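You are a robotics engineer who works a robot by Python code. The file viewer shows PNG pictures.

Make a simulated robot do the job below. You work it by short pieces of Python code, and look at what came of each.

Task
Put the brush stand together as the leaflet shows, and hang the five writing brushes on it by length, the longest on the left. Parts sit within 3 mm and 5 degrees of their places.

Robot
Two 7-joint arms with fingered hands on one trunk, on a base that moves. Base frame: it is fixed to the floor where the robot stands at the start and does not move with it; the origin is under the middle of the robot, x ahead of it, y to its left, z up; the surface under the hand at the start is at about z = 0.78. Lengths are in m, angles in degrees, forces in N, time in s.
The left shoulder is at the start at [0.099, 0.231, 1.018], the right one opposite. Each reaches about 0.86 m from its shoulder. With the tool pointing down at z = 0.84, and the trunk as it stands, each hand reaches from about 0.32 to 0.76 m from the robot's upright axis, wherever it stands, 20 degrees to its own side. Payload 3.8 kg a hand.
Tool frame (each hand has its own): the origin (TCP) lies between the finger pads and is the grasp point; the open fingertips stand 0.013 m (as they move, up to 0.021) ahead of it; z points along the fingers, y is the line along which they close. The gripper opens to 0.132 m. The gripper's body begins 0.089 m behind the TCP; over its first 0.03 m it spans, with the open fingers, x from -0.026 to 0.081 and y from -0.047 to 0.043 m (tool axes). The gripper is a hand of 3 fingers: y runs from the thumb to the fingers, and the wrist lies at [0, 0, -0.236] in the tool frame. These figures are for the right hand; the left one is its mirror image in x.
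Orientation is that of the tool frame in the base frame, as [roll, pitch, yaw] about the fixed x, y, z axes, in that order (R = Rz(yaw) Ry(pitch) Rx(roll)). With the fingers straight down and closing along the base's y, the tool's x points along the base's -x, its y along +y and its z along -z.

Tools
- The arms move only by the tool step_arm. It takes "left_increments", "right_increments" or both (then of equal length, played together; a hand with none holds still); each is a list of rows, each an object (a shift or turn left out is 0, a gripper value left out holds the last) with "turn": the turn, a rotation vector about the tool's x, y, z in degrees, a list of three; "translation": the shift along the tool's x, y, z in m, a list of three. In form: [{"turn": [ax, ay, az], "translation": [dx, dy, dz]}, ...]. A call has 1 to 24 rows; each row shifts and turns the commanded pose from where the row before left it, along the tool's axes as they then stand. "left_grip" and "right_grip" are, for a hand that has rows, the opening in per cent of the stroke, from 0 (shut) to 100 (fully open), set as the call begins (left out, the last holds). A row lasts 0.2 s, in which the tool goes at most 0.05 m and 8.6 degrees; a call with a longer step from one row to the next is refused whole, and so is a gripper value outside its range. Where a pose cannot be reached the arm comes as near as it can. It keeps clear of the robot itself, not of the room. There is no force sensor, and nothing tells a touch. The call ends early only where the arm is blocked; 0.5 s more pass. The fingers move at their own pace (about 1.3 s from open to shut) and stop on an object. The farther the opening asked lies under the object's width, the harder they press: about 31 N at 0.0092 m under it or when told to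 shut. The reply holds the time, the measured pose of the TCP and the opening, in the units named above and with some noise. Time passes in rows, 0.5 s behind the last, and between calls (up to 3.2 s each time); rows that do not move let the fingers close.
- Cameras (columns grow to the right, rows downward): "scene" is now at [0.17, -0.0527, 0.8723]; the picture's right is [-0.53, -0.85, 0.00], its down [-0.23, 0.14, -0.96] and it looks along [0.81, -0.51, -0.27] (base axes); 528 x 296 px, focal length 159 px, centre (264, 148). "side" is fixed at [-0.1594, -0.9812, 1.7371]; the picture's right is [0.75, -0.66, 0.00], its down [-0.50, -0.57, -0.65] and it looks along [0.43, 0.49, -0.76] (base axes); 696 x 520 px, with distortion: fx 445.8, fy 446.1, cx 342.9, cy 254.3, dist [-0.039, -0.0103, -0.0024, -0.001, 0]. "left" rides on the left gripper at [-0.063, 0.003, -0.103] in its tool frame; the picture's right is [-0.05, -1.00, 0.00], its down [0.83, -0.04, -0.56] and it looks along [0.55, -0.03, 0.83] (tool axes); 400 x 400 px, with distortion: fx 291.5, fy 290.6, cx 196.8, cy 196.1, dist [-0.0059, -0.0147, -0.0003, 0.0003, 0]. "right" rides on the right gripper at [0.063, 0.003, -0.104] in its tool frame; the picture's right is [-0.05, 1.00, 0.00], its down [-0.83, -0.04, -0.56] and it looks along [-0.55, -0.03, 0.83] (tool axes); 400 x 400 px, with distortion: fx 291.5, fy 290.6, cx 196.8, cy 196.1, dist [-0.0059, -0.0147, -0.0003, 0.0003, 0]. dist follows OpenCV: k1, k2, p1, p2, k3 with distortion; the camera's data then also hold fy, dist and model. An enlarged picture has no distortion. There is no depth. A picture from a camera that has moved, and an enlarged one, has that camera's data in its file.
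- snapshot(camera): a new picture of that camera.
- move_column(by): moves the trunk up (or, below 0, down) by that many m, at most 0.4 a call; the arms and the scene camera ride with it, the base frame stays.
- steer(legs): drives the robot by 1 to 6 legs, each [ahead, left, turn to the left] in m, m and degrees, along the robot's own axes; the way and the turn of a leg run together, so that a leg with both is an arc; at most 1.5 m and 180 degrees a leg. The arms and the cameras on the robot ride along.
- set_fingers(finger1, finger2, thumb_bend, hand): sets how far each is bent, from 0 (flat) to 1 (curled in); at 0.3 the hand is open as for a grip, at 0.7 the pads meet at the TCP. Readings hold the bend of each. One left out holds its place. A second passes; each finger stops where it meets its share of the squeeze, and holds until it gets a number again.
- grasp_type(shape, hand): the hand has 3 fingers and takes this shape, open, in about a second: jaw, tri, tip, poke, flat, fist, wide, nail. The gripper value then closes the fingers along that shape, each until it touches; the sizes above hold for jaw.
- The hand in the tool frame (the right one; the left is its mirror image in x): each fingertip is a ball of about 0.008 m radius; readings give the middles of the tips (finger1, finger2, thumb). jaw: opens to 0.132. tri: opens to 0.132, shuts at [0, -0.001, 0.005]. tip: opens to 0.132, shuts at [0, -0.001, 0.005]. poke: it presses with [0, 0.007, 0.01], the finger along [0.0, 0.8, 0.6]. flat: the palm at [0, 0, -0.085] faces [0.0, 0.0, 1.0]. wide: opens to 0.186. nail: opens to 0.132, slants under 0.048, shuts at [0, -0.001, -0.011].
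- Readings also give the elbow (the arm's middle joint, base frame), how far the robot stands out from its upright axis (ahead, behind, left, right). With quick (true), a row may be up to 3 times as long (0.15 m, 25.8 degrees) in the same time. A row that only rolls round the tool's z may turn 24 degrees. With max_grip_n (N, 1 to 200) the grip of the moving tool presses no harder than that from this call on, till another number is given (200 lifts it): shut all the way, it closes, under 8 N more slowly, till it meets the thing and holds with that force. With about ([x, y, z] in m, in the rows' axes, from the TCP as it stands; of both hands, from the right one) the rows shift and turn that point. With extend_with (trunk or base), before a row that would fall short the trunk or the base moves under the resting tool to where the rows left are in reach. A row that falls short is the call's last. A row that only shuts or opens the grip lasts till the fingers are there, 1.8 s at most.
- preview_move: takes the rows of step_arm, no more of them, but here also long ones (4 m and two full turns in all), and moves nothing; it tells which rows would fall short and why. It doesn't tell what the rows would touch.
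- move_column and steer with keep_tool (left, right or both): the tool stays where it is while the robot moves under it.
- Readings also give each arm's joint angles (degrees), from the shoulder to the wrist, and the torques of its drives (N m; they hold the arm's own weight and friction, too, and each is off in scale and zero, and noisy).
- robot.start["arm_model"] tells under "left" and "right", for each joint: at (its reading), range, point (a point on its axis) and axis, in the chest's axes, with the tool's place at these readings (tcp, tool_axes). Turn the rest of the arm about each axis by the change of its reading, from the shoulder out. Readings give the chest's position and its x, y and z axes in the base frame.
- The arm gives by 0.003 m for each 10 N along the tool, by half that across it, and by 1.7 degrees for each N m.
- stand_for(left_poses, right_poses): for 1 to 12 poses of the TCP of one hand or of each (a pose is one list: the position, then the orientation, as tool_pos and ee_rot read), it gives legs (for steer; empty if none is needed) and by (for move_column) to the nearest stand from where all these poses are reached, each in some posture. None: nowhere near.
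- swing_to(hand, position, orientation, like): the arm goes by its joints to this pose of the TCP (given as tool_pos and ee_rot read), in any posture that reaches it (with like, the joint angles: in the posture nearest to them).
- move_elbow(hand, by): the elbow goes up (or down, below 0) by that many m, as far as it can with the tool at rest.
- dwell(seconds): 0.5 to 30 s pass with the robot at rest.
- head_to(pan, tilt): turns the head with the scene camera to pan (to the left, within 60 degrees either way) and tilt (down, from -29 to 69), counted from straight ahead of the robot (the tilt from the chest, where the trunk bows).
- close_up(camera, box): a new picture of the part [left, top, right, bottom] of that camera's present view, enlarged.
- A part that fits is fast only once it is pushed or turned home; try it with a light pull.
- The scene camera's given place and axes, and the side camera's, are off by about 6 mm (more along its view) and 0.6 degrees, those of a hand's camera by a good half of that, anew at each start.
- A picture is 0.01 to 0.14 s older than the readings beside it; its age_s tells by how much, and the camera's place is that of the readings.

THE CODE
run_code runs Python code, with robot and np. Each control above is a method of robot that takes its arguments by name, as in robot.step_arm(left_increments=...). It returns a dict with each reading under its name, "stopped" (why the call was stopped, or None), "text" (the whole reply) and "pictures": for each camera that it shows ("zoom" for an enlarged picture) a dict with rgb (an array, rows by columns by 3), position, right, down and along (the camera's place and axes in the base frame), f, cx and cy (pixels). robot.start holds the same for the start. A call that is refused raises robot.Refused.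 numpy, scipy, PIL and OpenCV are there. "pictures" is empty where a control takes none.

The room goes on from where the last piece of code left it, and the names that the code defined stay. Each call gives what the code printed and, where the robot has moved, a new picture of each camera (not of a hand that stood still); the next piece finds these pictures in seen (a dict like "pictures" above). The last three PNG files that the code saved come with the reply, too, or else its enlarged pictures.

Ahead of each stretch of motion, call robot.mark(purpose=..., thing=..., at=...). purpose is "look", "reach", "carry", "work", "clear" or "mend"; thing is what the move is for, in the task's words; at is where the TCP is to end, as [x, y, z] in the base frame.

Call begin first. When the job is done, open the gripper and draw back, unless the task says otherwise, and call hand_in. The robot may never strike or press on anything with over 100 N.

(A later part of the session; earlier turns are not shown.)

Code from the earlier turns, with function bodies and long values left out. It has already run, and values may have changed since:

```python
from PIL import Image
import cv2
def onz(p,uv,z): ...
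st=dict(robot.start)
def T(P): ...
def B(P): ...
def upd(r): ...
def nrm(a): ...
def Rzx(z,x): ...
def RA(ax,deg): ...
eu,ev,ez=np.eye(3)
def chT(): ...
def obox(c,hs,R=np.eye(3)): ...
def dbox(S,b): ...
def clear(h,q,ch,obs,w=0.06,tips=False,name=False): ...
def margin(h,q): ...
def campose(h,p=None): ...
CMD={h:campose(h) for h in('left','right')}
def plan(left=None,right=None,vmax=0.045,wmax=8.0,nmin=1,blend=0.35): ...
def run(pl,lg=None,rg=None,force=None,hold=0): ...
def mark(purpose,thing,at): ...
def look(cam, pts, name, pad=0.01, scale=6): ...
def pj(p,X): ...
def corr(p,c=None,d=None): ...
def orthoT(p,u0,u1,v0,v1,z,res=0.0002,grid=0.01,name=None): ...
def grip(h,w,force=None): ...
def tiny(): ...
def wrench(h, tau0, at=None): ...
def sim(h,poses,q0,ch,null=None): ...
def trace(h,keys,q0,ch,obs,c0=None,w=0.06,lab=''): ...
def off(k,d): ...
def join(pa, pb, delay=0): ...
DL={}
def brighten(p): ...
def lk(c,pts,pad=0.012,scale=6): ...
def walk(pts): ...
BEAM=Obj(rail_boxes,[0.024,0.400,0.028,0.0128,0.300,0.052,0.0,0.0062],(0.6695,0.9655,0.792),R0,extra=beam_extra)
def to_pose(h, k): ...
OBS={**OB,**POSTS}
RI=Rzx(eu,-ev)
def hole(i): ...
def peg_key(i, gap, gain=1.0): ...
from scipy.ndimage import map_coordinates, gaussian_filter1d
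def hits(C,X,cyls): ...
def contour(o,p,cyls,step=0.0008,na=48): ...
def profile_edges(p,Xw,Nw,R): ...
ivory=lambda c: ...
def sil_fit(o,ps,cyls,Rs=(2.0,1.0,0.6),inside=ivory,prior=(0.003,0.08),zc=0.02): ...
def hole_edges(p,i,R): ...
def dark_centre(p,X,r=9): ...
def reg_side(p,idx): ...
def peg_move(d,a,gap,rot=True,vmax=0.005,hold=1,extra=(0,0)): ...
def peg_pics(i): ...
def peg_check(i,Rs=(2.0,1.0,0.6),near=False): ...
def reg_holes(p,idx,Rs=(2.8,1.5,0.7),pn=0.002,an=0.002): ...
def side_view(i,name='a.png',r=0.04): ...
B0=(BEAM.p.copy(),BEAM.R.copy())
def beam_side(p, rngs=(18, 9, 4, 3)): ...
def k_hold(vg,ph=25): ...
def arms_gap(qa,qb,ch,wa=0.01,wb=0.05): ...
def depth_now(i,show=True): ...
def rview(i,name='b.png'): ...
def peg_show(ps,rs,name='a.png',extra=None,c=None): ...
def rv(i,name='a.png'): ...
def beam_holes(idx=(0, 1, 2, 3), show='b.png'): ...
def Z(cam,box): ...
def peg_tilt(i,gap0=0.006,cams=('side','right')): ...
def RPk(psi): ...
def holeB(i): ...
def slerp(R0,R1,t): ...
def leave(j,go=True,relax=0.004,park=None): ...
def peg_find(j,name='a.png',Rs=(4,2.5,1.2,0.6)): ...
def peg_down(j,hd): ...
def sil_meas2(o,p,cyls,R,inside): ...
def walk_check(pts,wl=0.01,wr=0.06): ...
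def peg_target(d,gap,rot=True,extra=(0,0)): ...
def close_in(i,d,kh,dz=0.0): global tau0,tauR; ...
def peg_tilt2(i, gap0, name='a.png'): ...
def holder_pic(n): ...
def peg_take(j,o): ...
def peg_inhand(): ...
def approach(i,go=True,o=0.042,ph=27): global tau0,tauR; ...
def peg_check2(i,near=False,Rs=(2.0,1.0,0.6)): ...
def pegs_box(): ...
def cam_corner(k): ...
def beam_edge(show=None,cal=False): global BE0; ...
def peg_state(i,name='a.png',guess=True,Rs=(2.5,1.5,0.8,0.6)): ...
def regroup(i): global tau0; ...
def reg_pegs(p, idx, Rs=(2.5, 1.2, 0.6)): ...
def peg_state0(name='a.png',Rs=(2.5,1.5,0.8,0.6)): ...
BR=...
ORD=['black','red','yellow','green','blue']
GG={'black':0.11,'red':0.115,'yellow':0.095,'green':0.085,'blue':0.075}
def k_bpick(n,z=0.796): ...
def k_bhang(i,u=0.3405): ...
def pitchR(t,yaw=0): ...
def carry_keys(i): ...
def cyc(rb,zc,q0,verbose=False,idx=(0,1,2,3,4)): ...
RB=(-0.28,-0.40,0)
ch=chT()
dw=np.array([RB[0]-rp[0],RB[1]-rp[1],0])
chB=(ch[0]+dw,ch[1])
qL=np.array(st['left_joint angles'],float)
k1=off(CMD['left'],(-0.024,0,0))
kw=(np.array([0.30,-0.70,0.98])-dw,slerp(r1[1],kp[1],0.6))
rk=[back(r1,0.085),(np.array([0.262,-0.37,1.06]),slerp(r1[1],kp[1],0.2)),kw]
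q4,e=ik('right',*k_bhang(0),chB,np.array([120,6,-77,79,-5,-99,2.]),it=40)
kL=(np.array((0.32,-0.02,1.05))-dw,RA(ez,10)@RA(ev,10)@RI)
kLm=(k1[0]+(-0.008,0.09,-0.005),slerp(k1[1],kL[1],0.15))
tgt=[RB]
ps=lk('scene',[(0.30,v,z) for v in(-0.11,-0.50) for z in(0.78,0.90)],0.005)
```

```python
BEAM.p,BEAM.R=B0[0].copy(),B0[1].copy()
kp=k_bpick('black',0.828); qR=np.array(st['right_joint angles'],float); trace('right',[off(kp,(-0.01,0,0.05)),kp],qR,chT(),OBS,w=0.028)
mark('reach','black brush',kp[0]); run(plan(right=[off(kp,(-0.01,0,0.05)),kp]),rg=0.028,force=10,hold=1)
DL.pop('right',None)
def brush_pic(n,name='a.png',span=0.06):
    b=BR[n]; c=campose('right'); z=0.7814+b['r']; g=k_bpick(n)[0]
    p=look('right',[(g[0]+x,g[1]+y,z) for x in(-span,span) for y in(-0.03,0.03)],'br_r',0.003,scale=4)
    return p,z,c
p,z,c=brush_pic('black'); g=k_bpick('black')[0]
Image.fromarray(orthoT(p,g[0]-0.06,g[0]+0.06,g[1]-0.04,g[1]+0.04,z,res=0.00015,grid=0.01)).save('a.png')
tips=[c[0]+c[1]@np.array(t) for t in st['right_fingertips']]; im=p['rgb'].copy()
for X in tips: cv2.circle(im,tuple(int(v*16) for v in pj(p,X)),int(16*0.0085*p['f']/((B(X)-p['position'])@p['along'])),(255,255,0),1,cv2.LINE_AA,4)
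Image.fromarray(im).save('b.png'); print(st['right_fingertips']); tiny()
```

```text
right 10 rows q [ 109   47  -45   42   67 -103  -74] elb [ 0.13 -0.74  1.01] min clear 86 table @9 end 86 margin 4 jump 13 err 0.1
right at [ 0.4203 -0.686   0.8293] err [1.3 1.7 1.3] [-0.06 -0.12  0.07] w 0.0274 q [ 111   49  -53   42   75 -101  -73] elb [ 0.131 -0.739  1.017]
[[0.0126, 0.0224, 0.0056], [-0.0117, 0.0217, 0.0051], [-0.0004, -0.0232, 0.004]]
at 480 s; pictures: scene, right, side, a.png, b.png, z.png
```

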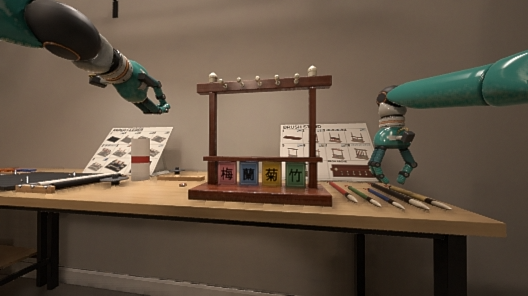

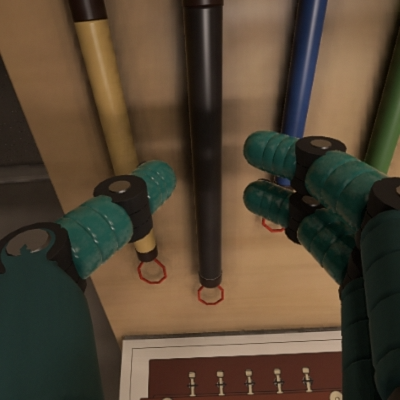

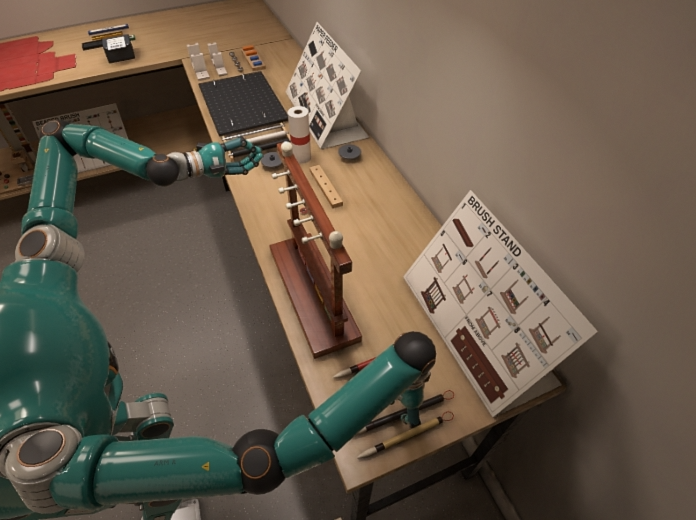

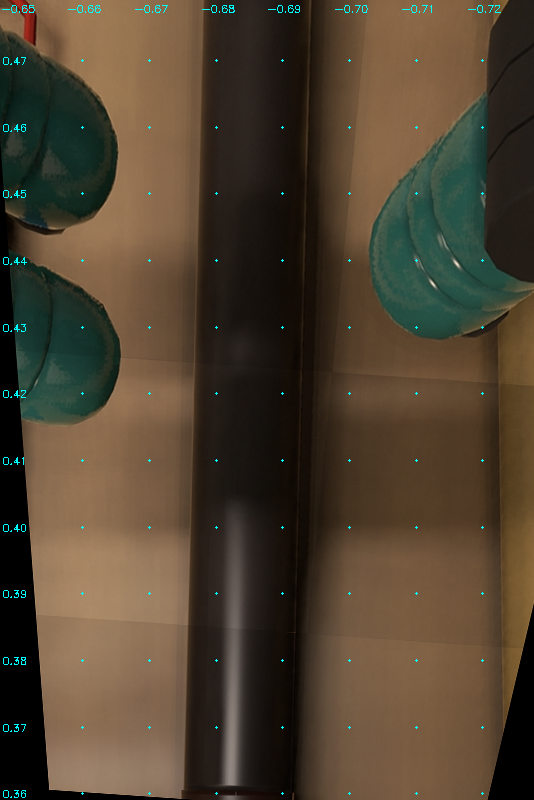

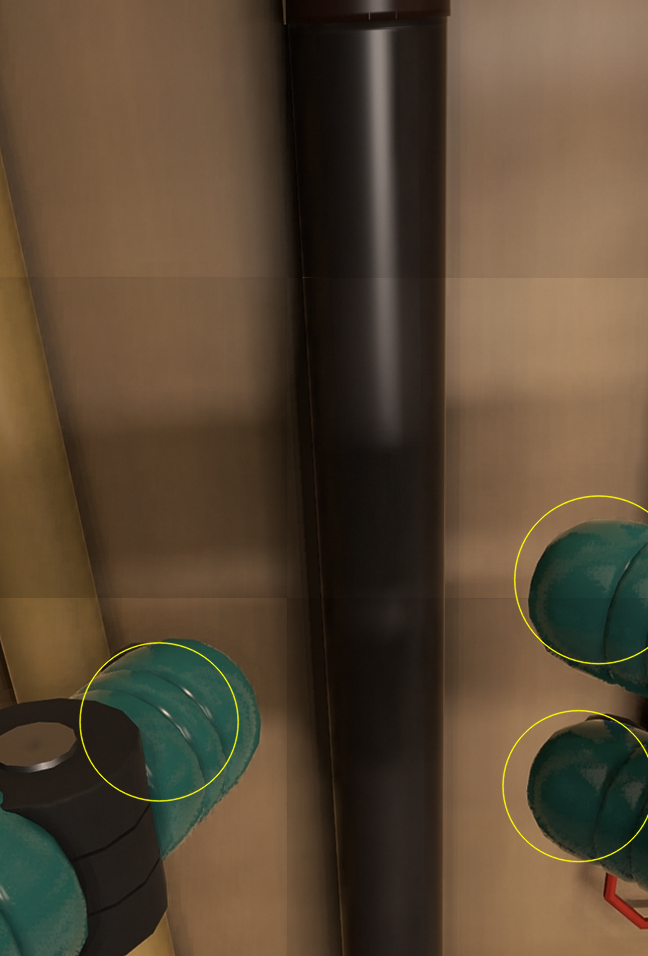

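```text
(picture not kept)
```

```python
def onhand(p,uv,c,z):
    q=corr(p); o=T(q['position']); X=T(onz(q,np.array(uv,float),0.0)); d=nrm(X-o); t=((c[0]-o)@c[1][:,2]+z)/(d@c[1][:,2]); return (o+t*d-c[0])@c[1]
ys=[onhand(p,uv,c,0.0055) for uv in((260,725),(529,597),(528,790))]; print(np.round(ys,4)*1000); YC=(ys[0][1]+(ys[1][1]+ys[2][1])/2)/2; print('centre',YC)
def brush_axis(n,p,z,span=0.055,name='a.png'):
    b=BR[n]; g=k_bpick(n)[0]; a=np.array(b['top'])-b['tip']; sl0=a[1]/a[0]; res=0.0001
    us=np.arange(g[0]-span,g[0]+span,0.002); vs=np.arange(-0.02,0.02,res); P=np.stack([us[:,None]+0*vs,g[1]+vs[None]+(us[:,None]-g[0])*sl0,np.full((len(us),len(vs)),z)],-1)
    uv=pj(p,P.reshape(-1,3)).reshape(len(us),len(vs),2); im=p['rgb'].astype(float); H,W=im.shape[:2]
    cc=np.stack([map_coordinates(im[...,k],[uv[...,1],uv[...,0]],order=1,mode='nearest') for k in range(3)],-1)
    gr=np.linalg.norm(gaussian_filter1d(np.log(cc+6),1.5,axis=1,order=1),axis=2); gr=np.minimum(gr,0.08); best=None
    for s in np.arange(-0.03,0.0301,0.001):
        m=np.mean([np.interp(vs+s*(u-g[0]),vs,r_) for u,r_ in zip(us,gr)],0)
        for r in np.arange(b['r']-0.0011,b['r']+0.0008,0.00005):
            sc=np.sqrt(np.interp(vs-r,vs,m)*np.interp(vs+r,vs,m))*(np.abs(vs)<0.007); j=sc.argmax()
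            if best is None or sc[j]>best[0]: best=(sc[j],vs[j],s,r)
    v0=g[1]+best[1]; s=sl0+best[2]; r=best[3]; print('axis v %.4f yaw %.2f r %.2f'%(v0,np.degrees(s),r*1000))
    im=orthoT(brighten(p),g[0]-span,g[0]+span,g[1]-0.035,g[1]+0.035,z,res=0.00015,grid=0)
    for u in us:
        for e in(-r,r): cv2.circle(im,(int(round((g[1]+0.035-(v0+s*(u-g[0])+e))/0.00015)),int(round((g[0]+span-u)/0.00015))),1,(0,255,255),-1)
    Image.fromarray(im).save(name); return np.array([g[0],v0,z]),nrm(np.array([1,s,0])),r
X,ax,r=brush_axis('black',p,z)
```

```text
[[ -2.3 -12.7   5.5]
 [ 11.1  15.6   5.5]
 [-12.3  16.3   5.5]]
centre 0.001600616865628751
axis v -0.6846 yaw -1.38 r 7.80
at 480 s; pictures: a.png
```

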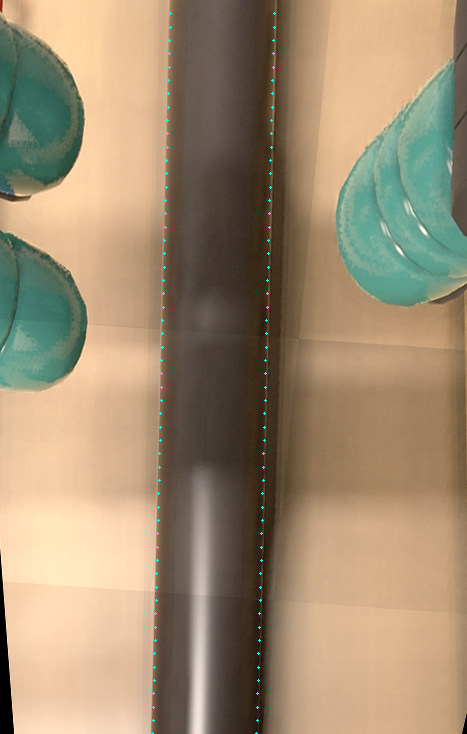

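```python
import inspect
p,z,c=brush_pic('black'); X,ax,r=brush_axis('black',p,z)
print(c, CMD['right'], X, ax, r)
print(st['right_fingertips'], st['right_gripper_width'])
s=robot.snapshot(camera='side')['pictures']['side']; Image.fromarray(s['rgb']).resize((1392,1040),Image.LANCZOS).save('b.png')
s=robot.snapshot(camera='right')['pictures']['right']; Image.fromarray(s['rgb']).resize((800,800),Image.LANCZOS).save('c.png')
```

```text
axis v -0.6846 yaw -1.38 r 7.80
(array([ 0.4203, -0.686 ,  0.8293]), array([[-0.9999,  0.0139,  0.0021],
       [ 0.0139,  0.9999, -0.001 ],
       [-0.0021, -0.001 , -1.    ]])) (array([ 0.419 , -0.6876,  0.828 ]), array([[-0.9999,  0.0151,  0.    ],
       [ 0.0151,  0.9999,  0.    ],
       [ 0.    ,  0.    , -1.    ]])) [ 0.419  -0.6846  0.7899] [ 0.9997 -0.0241  0.    ] 0.007799999999999998
[[0.0126, 0.0224, 0.0056], [-0.0117, 0.0217, 0.0051], [-0.0004, -0.0232, 0.004]] 0.0274
at 480 s; pictures: a.png, b.png, c.png
```

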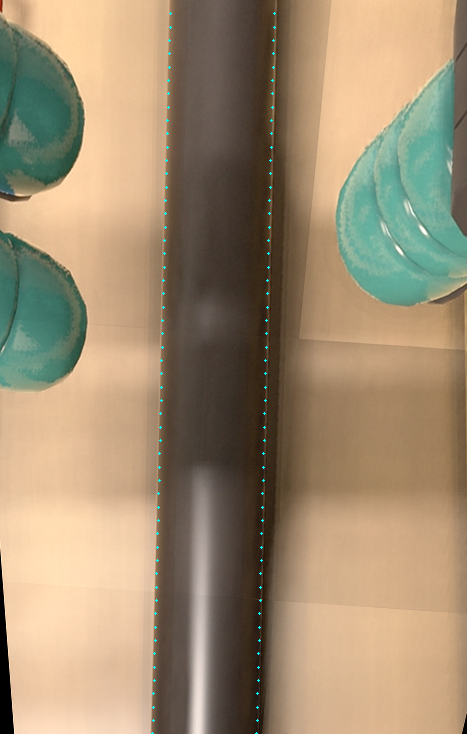

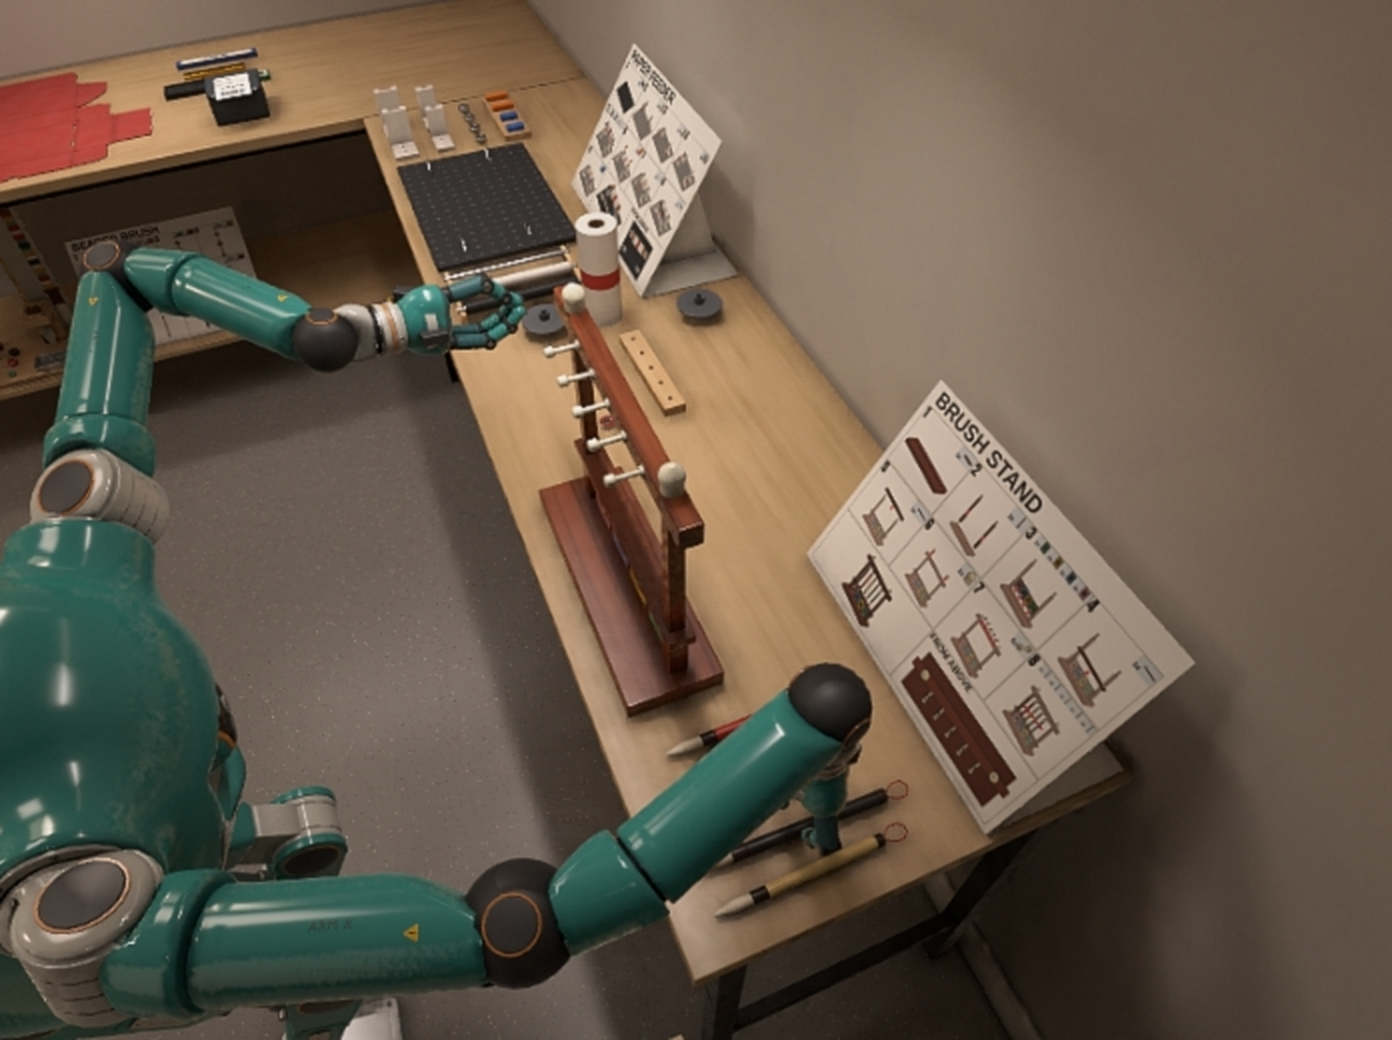

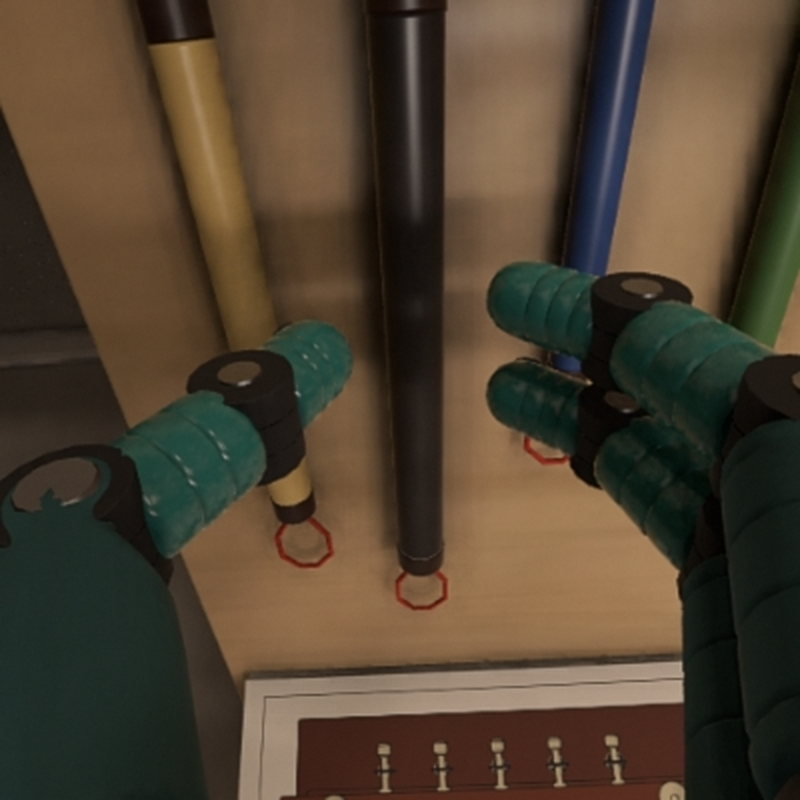

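```python
def k_grasp(X,ax,z=0.7962):
    R=Rzx(-ez,-ax); return (np.r_[X[:2],z]-R[:,1]*YC,R)
kg=k_grasp(X,ax); cmd=to_pose('right',kg); print(kg,cmd)
tau=list(st['right_joint torques'])
mark('reach','black brush',kg[0])
run(plan(right=[cmd],vmax=0.014),hold=1)
print(wrench('right',tau), campose('right')[0]-kg[0])
p,z,c=brush_pic('black'); X2,ax2,r2=brush_axis('black',p,z,span=0.045)
print('axis in tool',(X2-c[0])@c[1],ax2@c[1])
```

```text
(array([ 0.419 , -0.6862,  0.7962]), array([[-0.9997,  0.0241, -0.    ],
       [ 0.0241,  0.9997, -0.    ],
       [ 0.    , -0.    , -1.    ]])) (array([ 0.4177, -0.6879,  0.7949]), array([[-0.9997,  0.0254, -0.002 ],
       [ 0.0254,  0.9997,  0.001 ],
       [ 0.0021,  0.001 , -1.    ]]))
right at [ 0.419  -0.6866  0.7968] err [1.3 1.3 1.9] [-0.09 -0.3   0.19] w 0.0274 q [108  49 -53  43  74 -98 -72] elb [ 0.129 -0.745  0.998]
(array([-0.2,  0.5,  0.5]), array([-0.13,  0.  , -0.05])) [ 0.     -0.0004  0.0006]
axis v -0.6843 yaw -1.38 r 7.90
axis in tool [0.     0.0023 0.0069] [-1.     -0.0021  0.0033]
at 481 s; pictures: scene, right, side, a.png
```

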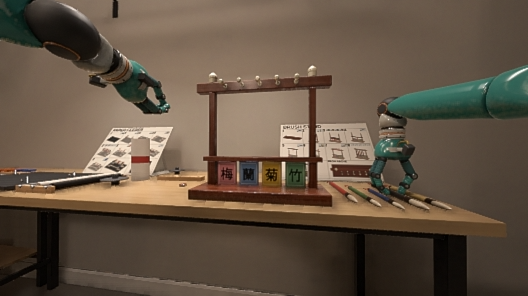

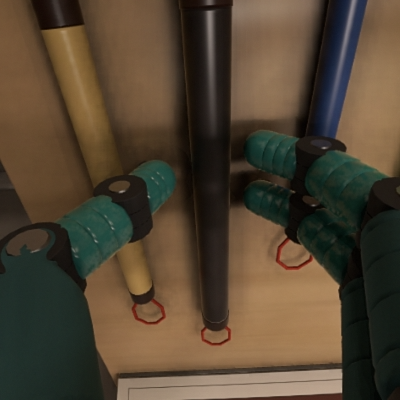

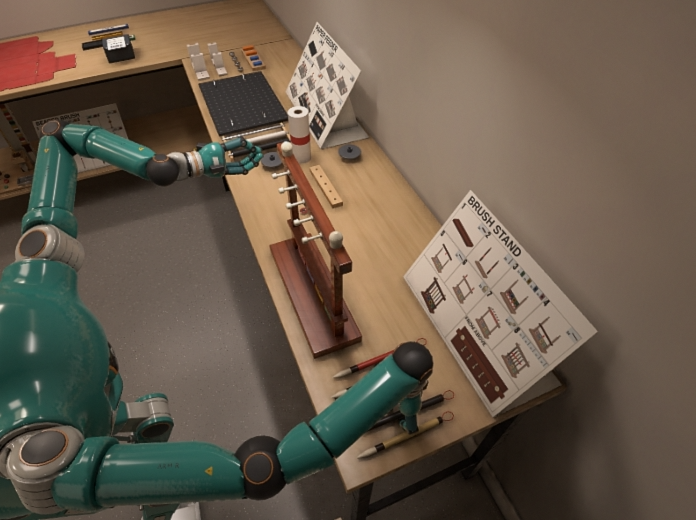

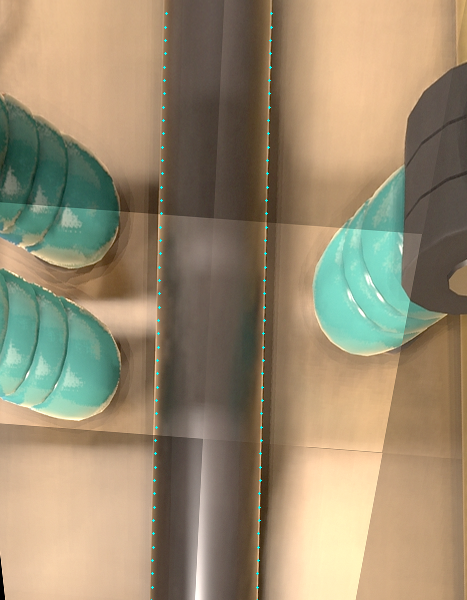

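```python
cmd=off(CMD['right'],(0,0.0009,-0.0014))
run(plan(right=[cmd]))
print(wrench('right',tau))
grip('right',0.0,force=10)
print(wrench('right',tau))
p,z,c=brush_pic('black'); X2,ax2,r2=brush_axis('black',p,z,span=0.045)
print('axis in tool',(X2-c[0])@c[1],ax2@c[1])
b=BR['black']; pz=lk('right',[(b['top'][0]+x,b['top'][1]+y,0.79) for x in(-0.01,0.035) for y in(-0.015,0.02)],0.003); Image.fromarray(brighten(pz)['rgb']).resize((700,700)).save('b.png')
```

```text
right at [ 0.4198 -0.6852  0.7955] err [2.1 1.8 2.1] [-0.11 -0.24  0.21] w 0.0274 q [108  49 -53  44  74 -98 -72] elb [ 0.129 -0.742  0.997]
(array([-0.1, -0.1,  0.1]), array([ 0.04, -0.05, -0.01]))
right at [ 0.4199 -0.6851  0.7959] err [2.2 1.9 2.4] [-0.11 -0.26  0.24] w 0.0124 q [108  49 -53  44  74 -98 -72] elb [ 0.129 -0.742  0.997]
   tips [[0.0116, 0.0145, 0.0066], [-0.0123, 0.0163, 0.0061], [-0.0003, -0.0169, 0.0055]]
(array([-0.2, -0. ,  0.4]), array([-0.01, -0.11, -0.03]))
axis v -0.6836 yaw -1.38 r 8.10
axis in tool [0.0009 0.0014 0.006 ] [-1.     -0.003   0.0025]
at 482 s; pictures: scene, right, side, a.png, b.png
```

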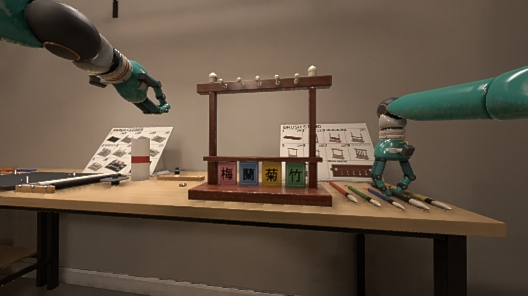

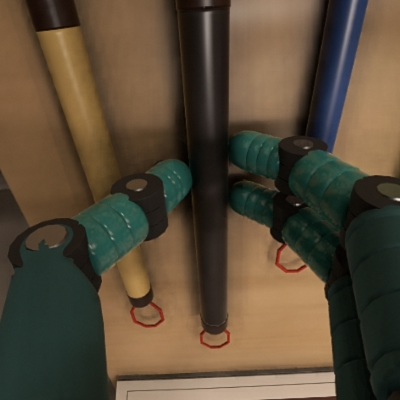

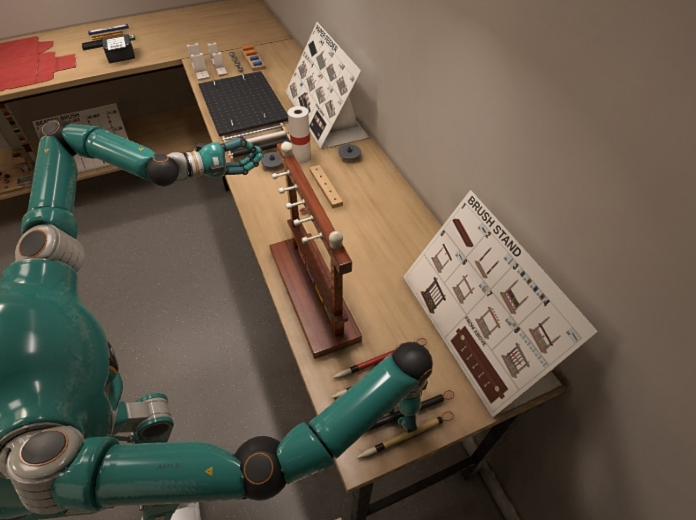

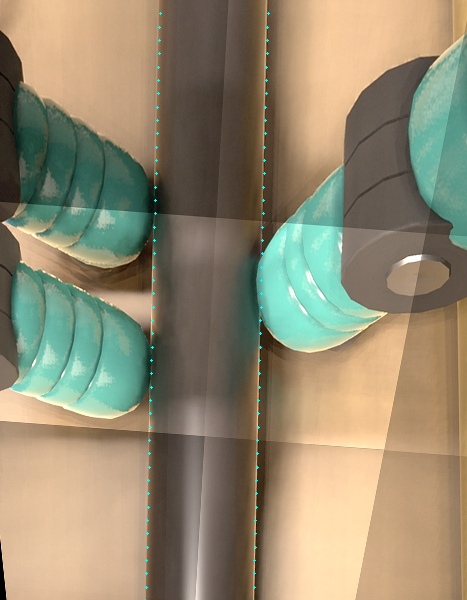

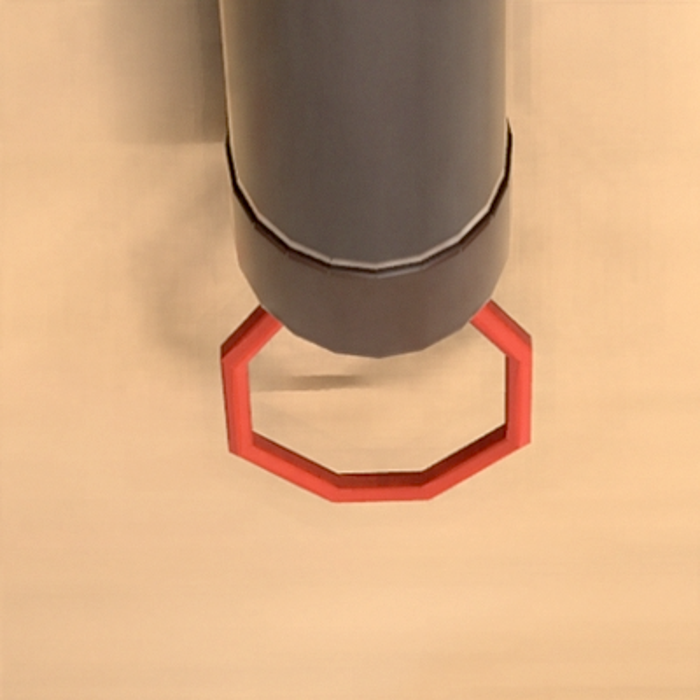

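```python
print(OBS.keys() if isinstance(OBS,dict) else OBS)
q0=st['right_joint angles']; ch=chT()
print(carry_keys(0))
trace('right',carry_keys(0),q0,ch,OBS,w=0.02)
tiny()
```

```text
dict_keys(['table', 'wall', 'leaf', 'leaf2', 'roll', 'pegs', 'base', 'flange', 'flange2', 'rollers', 'plate', 'brackets', 'blocks', 'stand_beam', 'stand_low', 'caps', 'postL', 'postR', 'pegrow'])
[(array([ 0.419 , -0.6876,  0.846 ]), array([[-0.9999,  0.0151, -0.    ],
       [ 0.0151,  0.9999, -0.    ],
       [ 0.    , -0.    , -1.    ]])), (array([ 0.335, -0.6  ,  0.93 ]), array([[-0.766 ,  0.    ,  0.6428],
       [ 0.    ,  1.    ,  0.    ],
       [-0.6428,  0.    , -0.766 ]])), (array([ 0.262, -0.45 ,  0.985]), array([[-0.2563, -0.1392,  0.9565],
       [-0.036 ,  0.9903,  0.1344],
       [-0.9659,  0.    , -0.2588]])), (array([ 0.28  , -0.2201,  0.9765]), array([[-0.,  0.,  1.],
       [-0.,  1.,  0.],
       [-1.,  0.,  0.]])), (array([ 0.295 , -0.2001,  0.9765]), array([[-0.,  0.,  1.],
       [-0.,  1.,  0.],
       [-1.,  0.,  0.]]))]
 right 18 rows q [ 120    5  -77   86   -5 -106    2] elb [ 0.11 -0.49  0.99] min clear 74 table @0 end 102 margin 1 jump 20 err 0.1
at 482 s; pictures: z.png
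```

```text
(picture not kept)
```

```python
LEN=dict(black=.238,red=.219,yellow=.201,green=.183,blue=.165)
HUNG=[]; PICKED=[]
def bobs():
    o=dict(OBS)
    return o
print(OBS['pegrow'],OBS['stand_beam'],OBS['stand_low'],OBS['base'])
def brush_sph(n,k):
    xs=np.arange(-GG[n]-0.028,LEN[n]-GG[n]+0.001,0.01); P=k[0]+np.outer(xs,k[1][:,0])+0.006*k[1][:,2]; return np.c_[P,np.full(len(xs),0.009)]
def btrace(n,keys,q0,c0=None,lab=''):
    old=CMD['right']; CMD['right']=c0 or old; pl=plan(right=keys)['right']; CMD['right']=old
    ch=chT(); Q,e=sim('right',pl,q0,ch)
    cs=[clear('right',q,ch,OBS,0.02,name=True) for q in Q]; i=int(np.argmin([c[0] for c in cs]))
    bs=[min((dbox(brush_sph(n,k),b).min(),nm) for nm,b in OBS.items()) for k in pl]
    print(lab,len(Q),'rows; arm',round(cs[i][0]*1000),cs[i][1],i,'; brush',[(round(b[0]*1000),b[1][:5]) for b in bs][2:])
    print('   j4max',Q[:,3].max().round(),'j6min',Q[:,5].min().round(),'margin',round(min(margin('right',q) for q in Q)),'jump',np.abs(np.diff(np.vstack([q0,Q]),axis=0)).max().round(),'qend',Q[-1].round())
    return Q
def carry2(i,yaw=15,ut=0.285,ue=0.300):
    kp=k_bpick(ORD[i]); kh=k_bhang(i,ue+0.005); v=kh[0][1]; z=kh[0][2]
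    ks=[off(kp,(0,0,0.05)),(np.array([0.35,-0.62,0.92]),pitchR(38,yaw*0.3)),(np.array([ut,-0.50,z]),pitchR(80,yaw))]
    if v>-0.33: ks.append((np.array([ut-0.003,v-0.07,z]),pitchR(90,yaw*0.6)))
    return ks+[kh]
for yaw in(0,12,20):
    for ut in (0.275,0.285): Q=btrace('black',carry2(0,yaw,ut),q0,lab=(yaw,ut))
tiny()
```

```text
(array([ 0.339, -0.304,  1.104]), array([0.0195, 0.111 , 0.0062]), array([[1., 0., 0.],
       [0., 1., 0.],
       [0., 0., 1.]])) (array([ 0.37  , -0.304 ,  1.1035]), array([0.012, 0.2  , 0.015]), array([[1., 0., 0.],
       [0., 1., 0.],
       [0., 0., 1.]])) (array([ 0.37 , -0.304,  0.85 ]), array([0.017, 0.175, 0.042]), array([[1., 0., 0.],
       [0., 1., 0.],
       [0., 0., 1.]])) (array([ 0.358 , -0.305 ,  0.7937]), array([0.061 , 0.185 , 0.0143]), array([[1., 0., 0.],
       [0., 1., 0.],
       [0., 0., 1.]]))
(0, 0.275) 20 rows; arm 74 table 0 ; brush [(50, 'table'), (49, 'table'), (49, 'table'), (50, 'table'), (50, 'table'), (50, 'table'), (52, 'table'), (34, 'stand'), (16, 'stand'), (30, 'stand'), (36, 'pegro'), (16, 'pegro'), (21, 'pegro'), (26, 'pegro'), (30, 'pegro'), (22, 'pegro'), (10, 'pegro'), (5, 'pegro')]
   j4max 140.0 j6min -115.0 margin 0 jump 20.0 qend [ 109.    2.  -66.   85.  -21. -103.  -11.]
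(0, 0.285) 20 rows; arm 74 table 0 ; brush [(50, 'table'), (49, 'table'), (49, 'table'), (50, 'table'), (50, 'table'), (50, 'table'), (51, 'table'), (35, 'stand'), (12, 'stand'), (20, 'stand'), (35, 'caps'), (6, 'pegro'), (10, 'pegro'), (16, 'pegro'), (20, 'pegro'), (16, 'pegro'), (8, 'pegro'), (5, 'pegro')]
   j4max 138.0 j6min -115.0 margin 0 jump 19.0 qend [ 117.    5.  -75.   85.   -9. -105.   -1.]
(12, 0.275) 20 rows; arm 74 table 0 ; brush [(50, 'table'), (49, 'table'), (49, 'table'), (50, 'table'), (50, 'table'), (50, 'table'), (51, 'table'), (27, 'stand'), (11, 'stand'), (30, 'stand'), (33, 'pegro'), (16, 'pegro'), (21, 'pegro'), (26, 'pegro'), (30, 'pegro'), (22, 'pegro'), (10, 'pegro'), (4, 'pegro')]
   j4max 143.0 j6min -107.0 margin 1 jump 19.0 qend [ 112.    3.  -70.   85.  -16. -104.   -7.]
(12, 0.285) 20 rows; arm 74 table 0 ; brush [(50, 'table'), (49, 'table'), (49, 'table'), (50, 'table'), (50, 'table'), (50, 'table'), (51, 'table'), (28, 'stand'), (6, 'stand'), (20, 'stand'), (32, 'pegro'), (6, 'pegro'), (11, 'pegro'), (16, 'pegro'), (20, 'pegro'), (16, 'pegro'), (8, 'pegro'), (4, 'pegro')]
   j4max 141.0 j6min -105.0 margin 3 jump 19.0 qend [ 112.    3.  -69.   85.  -16. -104.   -7.]
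(20, 0.275) 20 rows; arm 74 table 0 ; brush [(50, 'table'), (49, 'table'), (49, 'table'), (50, 'table'), (50, 'table'), (50, 'table'), (51, 'table'), (23, 'stand'), (9, 'stand'), (30, 'stand'), (32, 'pegro'), (16, 'pegro'), (21, 'pegro'), (26, 'pegro'), (30, 'pegro'), (23, 'pegro'), (10, 'pegro'), (5, 'pegro')]
   j4max 143.0 j6min -103.0 margin 1 jump 19.0 qend [ 109.    2.  -66.   85.  -21. -103.  -11.]
(20, 0.285) 20 rows; arm 74 table 0 ; brush [(50, 'table'), (49, 'table'), (49, 'table'), (50, 'table'), (50, 'table'), (50, 'table'), (51, 'table'), (24, 'stand'), (3, 'stand'), (20, 'stand'), (31, 'pegro'), (6, 'pegro'), (11, 'pegro'), (16, 'pegro'), (20, 'pegro'), (17, 'pegro'), (8, 'pegro'), (5, 'pegro')]
   j4max 141.0 j6min -102.0 margin 3 jump 19.0 qend [ 109.    1.  -66.   85.  -21. -102.  -12.]
at 482 s; pictures: z.png
```

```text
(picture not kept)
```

```python
import time
def keys_from(i,x,ue=0.298,kp=None,lift=(0,0,0.05)):
    kp=kp or k_bpick(ORD[i]); kh=k_bhang(i,ue+0.005); v=kh[0][1]; z=kh[0][2]
    ks=[off(kp,lift),(np.array(x[0:3]),pitchR(x[3],x[4])),(np.array([x[5],x[6],z+x[7]]),pitchR(x[8],x[9]))]
    if v>-0.37: ks.append((np.array([x[10],v-0.05,z]),pitchR(90,x[11])))
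    return ks+[kh]
def evalc(i,ks,q0,c0=None):
    n=ORD[i]; old=CMD['right']; CMD['right']=c0 or old; pl=plan(right=ks)['right']; CMD['right']=old
    ch=chT(); Q,e=sim('right',pl,q0,ch)
    dense=[(0.5*(a[0]+b[0]),slerp(a[1],b[1],0.5)) for a,b in zip(pl[:-1],pl[1:])]+pl
    bs=min(dbox(brush_sph(n,k),b).min() for k in dense if np.linalg.norm(k[0]-ks[-1][0])>0.03 and k[0][2]>0.84 for nm,b in OBS.items())
    mg=min(margin('right',q) for q in Q); jump=np.abs(np.diff(np.vstack([q0,Q]),axis=0)).max()
    return bs,mg,jump,len(pl),Q
def search(i,q0,x0,N=250,c0=None,seed=0,**kw):
    rng=np.random.default_rng(seed); sd=np.array([.015,.015,.012,6,5,.006,.015,.008,3,5,.004,4])
    def cost(x):
        if x[8]>92: return 1e9
        bs,mg,jump,n,Q=evalc(i,keys_from(i,x,**kw),q0,c0)
        return max(0,0.026-bs)*1000*0.6+max(0,4-mg)*1.5+max(0,jump-16)*0.3+n*0.25+0.02*abs(x[9])+0.004*np.abs(np.diff(Q,axis=0)).sum()
    x=np.array(x0,float); c=cost(x); t0=time.time()
    for it in range(N):
        y=x+sd*rng.normal(size=len(x))*(rng.random(len(x))<0.4); cy=cost(y)
        if cy<c: x,c=y,cy
        if time.time()-t0>40: break
    r=evalc(i,keys_from(i,x,**kw),q0,c0); print(it,np.round(x,3),round(c,2),r[:4]); return x
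x0=search(0,q0,[0.34,-0.65,0.93,45,8,0.275,-0.55,0,86,22,0.275,8])
Q=btrace('black',keys_from(0,x0),q0); print(Q.round().astype(int))
tiny()
```

```text
230 [  0.365  -0.687   0.964  37.479 -13.413   0.271  -0.472  -0.049  80.617  -0.815   0.253  20.942] 7.96 (np.float64(0.02564519630084778), np.float64(4.5054321535433814), np.float64(17.345738311298845), 21)
 21 rows; arm 57 body 14 ; brush [(62, 'table'), (70, 'table'), (79, 'table'), (84, 'table'), (81, 'table'), (72, 'table'), (57, 'table'), (42, 'table'), (27, 'stand'), (26, 'table'), (27, 'table'), (29, 'pegro'), (33, 'pegro'), (41, 'pegro'), (47, 'pegro'), (42, 'pegro'), (25, 'pegro'), (13, 'pegro'), (7, 'pegro')]
   j4max 138.0 j6min -110.0 margin 5 jump 17.0 qend [ 117.    5.  -75.   85.   -9. -106.   -1.]
[[ 110   49  -53   43   75 -100  -72]
 [ 111   52  -52   49   75 -102  -69]
 [ 108   60  -49   67   75 -100  -58]
 [ 106   65  -47   80   73  -98  -49]
 [ 104   70  -46   90   70  -96  -41]
 [ 103   73  -44  100   66  -95  -33]
 [ 102   75  -44  110   61  -94  -25]
 [ 101   74  -45  120   53  -94  -17]
 [ 100   71  -48  128   43  -96   -9]
 [ 100   66  -53  134   30 -100   -4]
 [ 100   59  -60  138   17 -105   -1]
 [ 101   52  -67  138    6 -109    0]
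 [ 103   46  -72  137   -2 -110    0]
 [ 105   41  -74  134   -5 -110   -1]
 [ 107   36  -75  130   -6 -107   -1]
 [ 109   32  -76  126   -7 -103   -2]
 [ 111   27  -76  121   -8  -99   -2]
 [ 113   21  -76  113   -9 -100   -2]
 [ 115   13  -76  101   -9 -104   -2]
 [ 117    8  -75   91   -9 -105   -1]
 [ 117    5  -75   85   -9 -106   -1]]
at 482 s; pictures: z.png
```

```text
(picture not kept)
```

```python
OBS['lying']=obox((0.425,-0.642,0.79),(0.137,0.104,0.009))
for x in ([0.358,-0.68,0.96,40,-4,0.270,-0.49,-0.025,84,8,0.266,14],[0.358,-0.68,0.96,40,-8,0.270,-0.48,-0.03,84,5,0.264,16],[0.36,-0.68,0.96,40,0,0.268,-0.49,-0.03,85,10,0.268,12]):
    Q=btrace('black',keys_from(0,x),q0); print(evalc(0,keys_from(0,x),q0)[:4])
mark('carry','black brush',k_bhang(0)[0])
run(plan(right=[off(CMD['right'],(0,0,0.035))],vmax=0.014))
print(st['right_fingertips'])
s=robot.snapshot(camera='right')['pictures']['right']; Image.fromarray(s['rgb']).resize((800,800),Image.LANCZOS).save('c.png')
```

```text
21 rows; arm 54 lying 0 ; brush [(40, 'lying'), (47, 'lying'), (55, 'lying'), (61, 'lying'), (62, 'lying'), (58, 'lying'), (50, 'lying'), (43, 'lying'), (34, 'stand'), (29, 'stand'), (33, 'base'), (27, 'pegro'), (28, 'pegro'), (31, 'pegro'), (34, 'pegro'), (37, 'pegro'), (26, 'pegro'), (13, 'pegro'), (7, 'pegro')]
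   j4max 143.0 j6min -104.0 margin 1 jump 18.0 qend [ 112.    3.  -69.   85.  -16. -104.   -8.]
(np.float64(0.024820262934025346), np.float64(0.8006357779660789), np.float64(18.141453813800254), 21)
 21 rows; arm 54 lying 0 ; brush [(40, 'lying'), (47, 'lying'), (54, 'lying'), (60, 'lying'), (61, 'lying'), (57, 'lying'), (49, 'lying'), (41, 'lying'), (31, 'stand'), (29, 'stand'), (30, 'base'), (25, 'pegro'), (29, 'pegro'), (33, 'pegro'), (37, 'pegro'), (37, 'pegro'), (25, 'pegro'), (12, 'pegro'), (7, 'pegro')]
   j4max 142.0 j6min -105.0 margin 2 jump 18.0 qend [ 114.    4.  -71.   85.  -14. -105.   -5.]
(np.float64(0.022448236593655316), np.float64(2.131802371732192), np.float64(18.073587460349778), 21)
 21 rows; arm 54 lying 0 ; brush [(39, 'lying'), (46, 'lying'), (54, 'lying'), (60, 'lying'), (61, 'lying'), (57, 'lying'), (49, 'lying'), (40, 'lying'), (34, 'lying'), (30, 'stand'), (30, 'base'), (30, 'base'), (29, 'pegro'), (31, 'pegro'), (33, 'pegro'), (36, 'pegro'), (28, 'pegro'), (13, 'pegro'), (7, 'pegro')]
   j4max 144.0 j6min -104.0 margin 0 jump 18.0 qend [ 110.    2.  -68.   85.  -19. -103.  -10.]
(np.float64(0.026825590432831524), np.float64(0.29218931924515346), np.float64(17.911382505952886), 21)
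right at [ 0.4179 -0.6875  0.8307] err [ 0.2 -0.4  2.2] [-0.11 -0.27  0.26] w 0.0 q [ 111   49  -52   43   74 -101  -72] elb [ 0.131 -0.744  1.015]
[[0.0124, 0.006, 0.005], [-0.0119, 0.0066, 0.0049], [0.0002, -0.0074, 0.0043]]
at 483 s; pictures: scene, right, side, c.png
```

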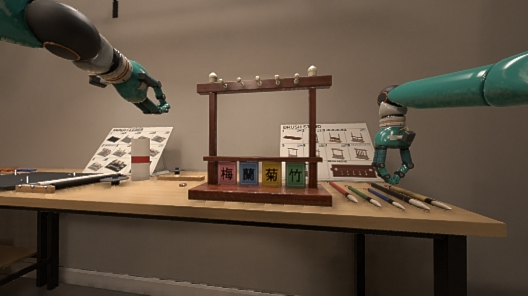

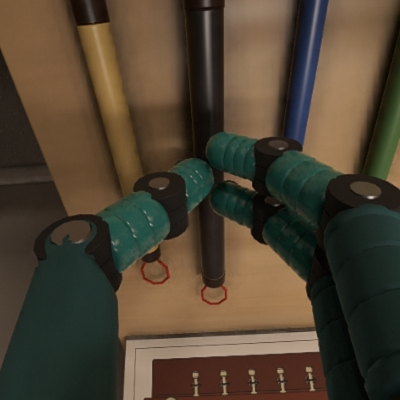

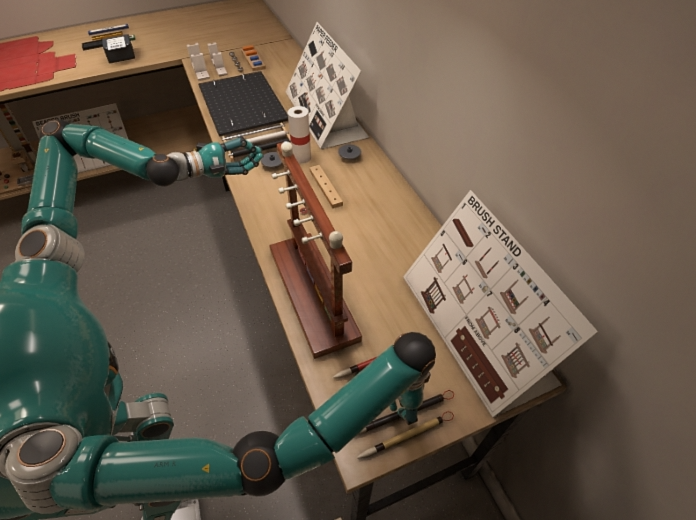

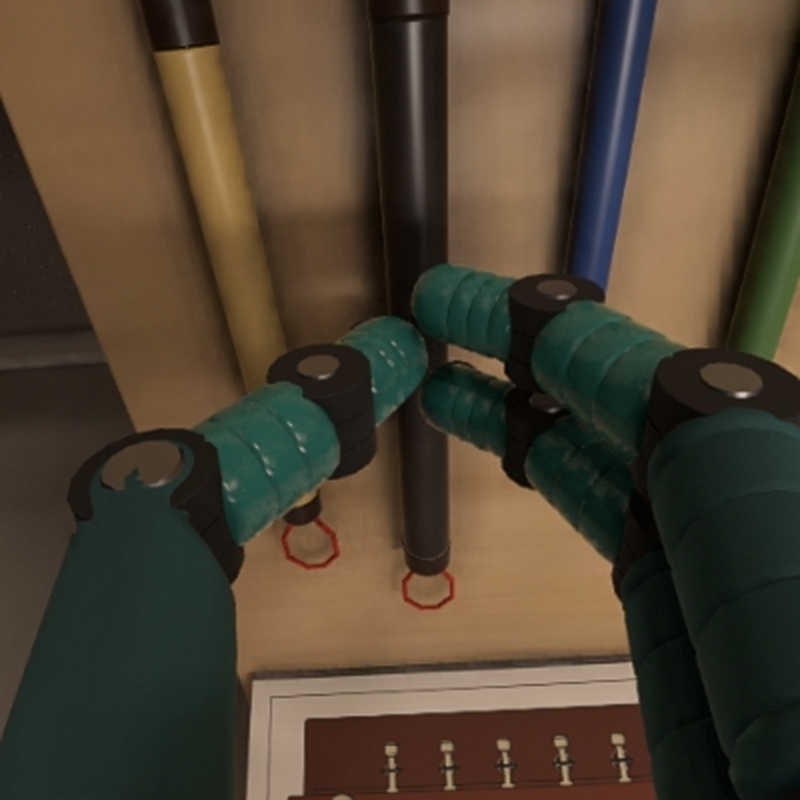

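```python
mark('mend','black brush',kg[0])
r_=upd(robot.grasp_type(shape='nail',hand='right')); print(r_['text'][:1500])
grip('right',0.027,force=5)
s=robot.snapshot(camera='right')['pictures']['right']; Image.fromarray(s['rgb']).resize((800,800),Image.LANCZOS).save('c.png')
c=campose('right'); pz=lk('right',[c[0]+c[1]@np.array([x,y,0]) for x in(-0.025,0.025) for y in(-0.04,0.04)],0.003,scale=3); Image.fromarray(brighten(pz)['rgb']).save('b.png')
pz=lk('scene',[c[0]+c[1]@np.array([0,y,z]) for z in(-0.09,0.05) for y in(-0.06,0.06)],0.003,scale=6); Image.fromarray(brighten(pz)['rgb']).save('a.png')
```

```text
clock: 483.9
left_tool_pos: [0.2999, -0.1261, 1.0484]
left_ee_rot: [-100.0, -0.1, -99.5]
left_gripper_width: 0.0
left_shape: fingers
left_bend: [0.72, 0.72, 0.71]
left_fingertips: [[-0.0114, 0.0054, 0.0028], [0.0122, 0.0052, 0.0035], [0.0008, -0.0043, 0.0029]]
left_joint angles: [135.1, 111.9, -96.7, 133.6, 23.4, -57.5, -90.9]
left_joint torques: [7.11, -1.12, 5.19, -2.15, -0.63, 0.05, -0.04]
left_elbow: [-0.0688, 0.1778, 1.107]
right_tool_pos: [0.1697, -0.7867, 0.8315]
right_ee_rot: [179.9, 0.1, 159.5]
right_gripper_width: 0.1314
right_shape: nail
right_bend: [0.35, 0.35, 0.32]
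right_fingertips: [[0.0122, 0.0658, 0.0085], [-0.0121, 0.0659, 0.0081], [0.0002, -0.0707, 0.006]]
right_joint angles: [110.9, 49.3, -52.3, 42.8, 74.4, -101.2, -72.5]
right_joint torques: [19.63, 5.49, 4.62, 1.5, 0.0, -0.04, 0.01]
right_elbow: [-0.1212, -0.7454, 1.0147]
trunk travel left (down, up): [-0.316, 0.165]
robot x, y, heading: [-0.3948, -0.2856, -18.9]
stands out: [0.74, 0.286, 0.617, 0.414]
chest position: [-0.3431, -0.3036, 1.0159]
chest axes: [[0.8054, -0.277, -0.524], [0.3252, 0.9456, 0.0], [0.4955, -0.1704, 0.8517]]
head pan, tilt: [8.1, 0.0]
right at [ 0.4181 -0.6877  0.8307] err [ 0.4 -0.7  2.2] [-0.12 -0.29  0.23] w 0.0291 q [ 111   49  -52   43   74 -101  -72] elb [ 0.131 -0.744  1.015]
   tips [[0.0115, 0.0222, -0.0111], [-0.0121, 0.0224, -0.0113], [0.0002, -0.0227, -0.0122]]
at 486 s; pictures: scene, right, side, c.png, b.png, a.png
```

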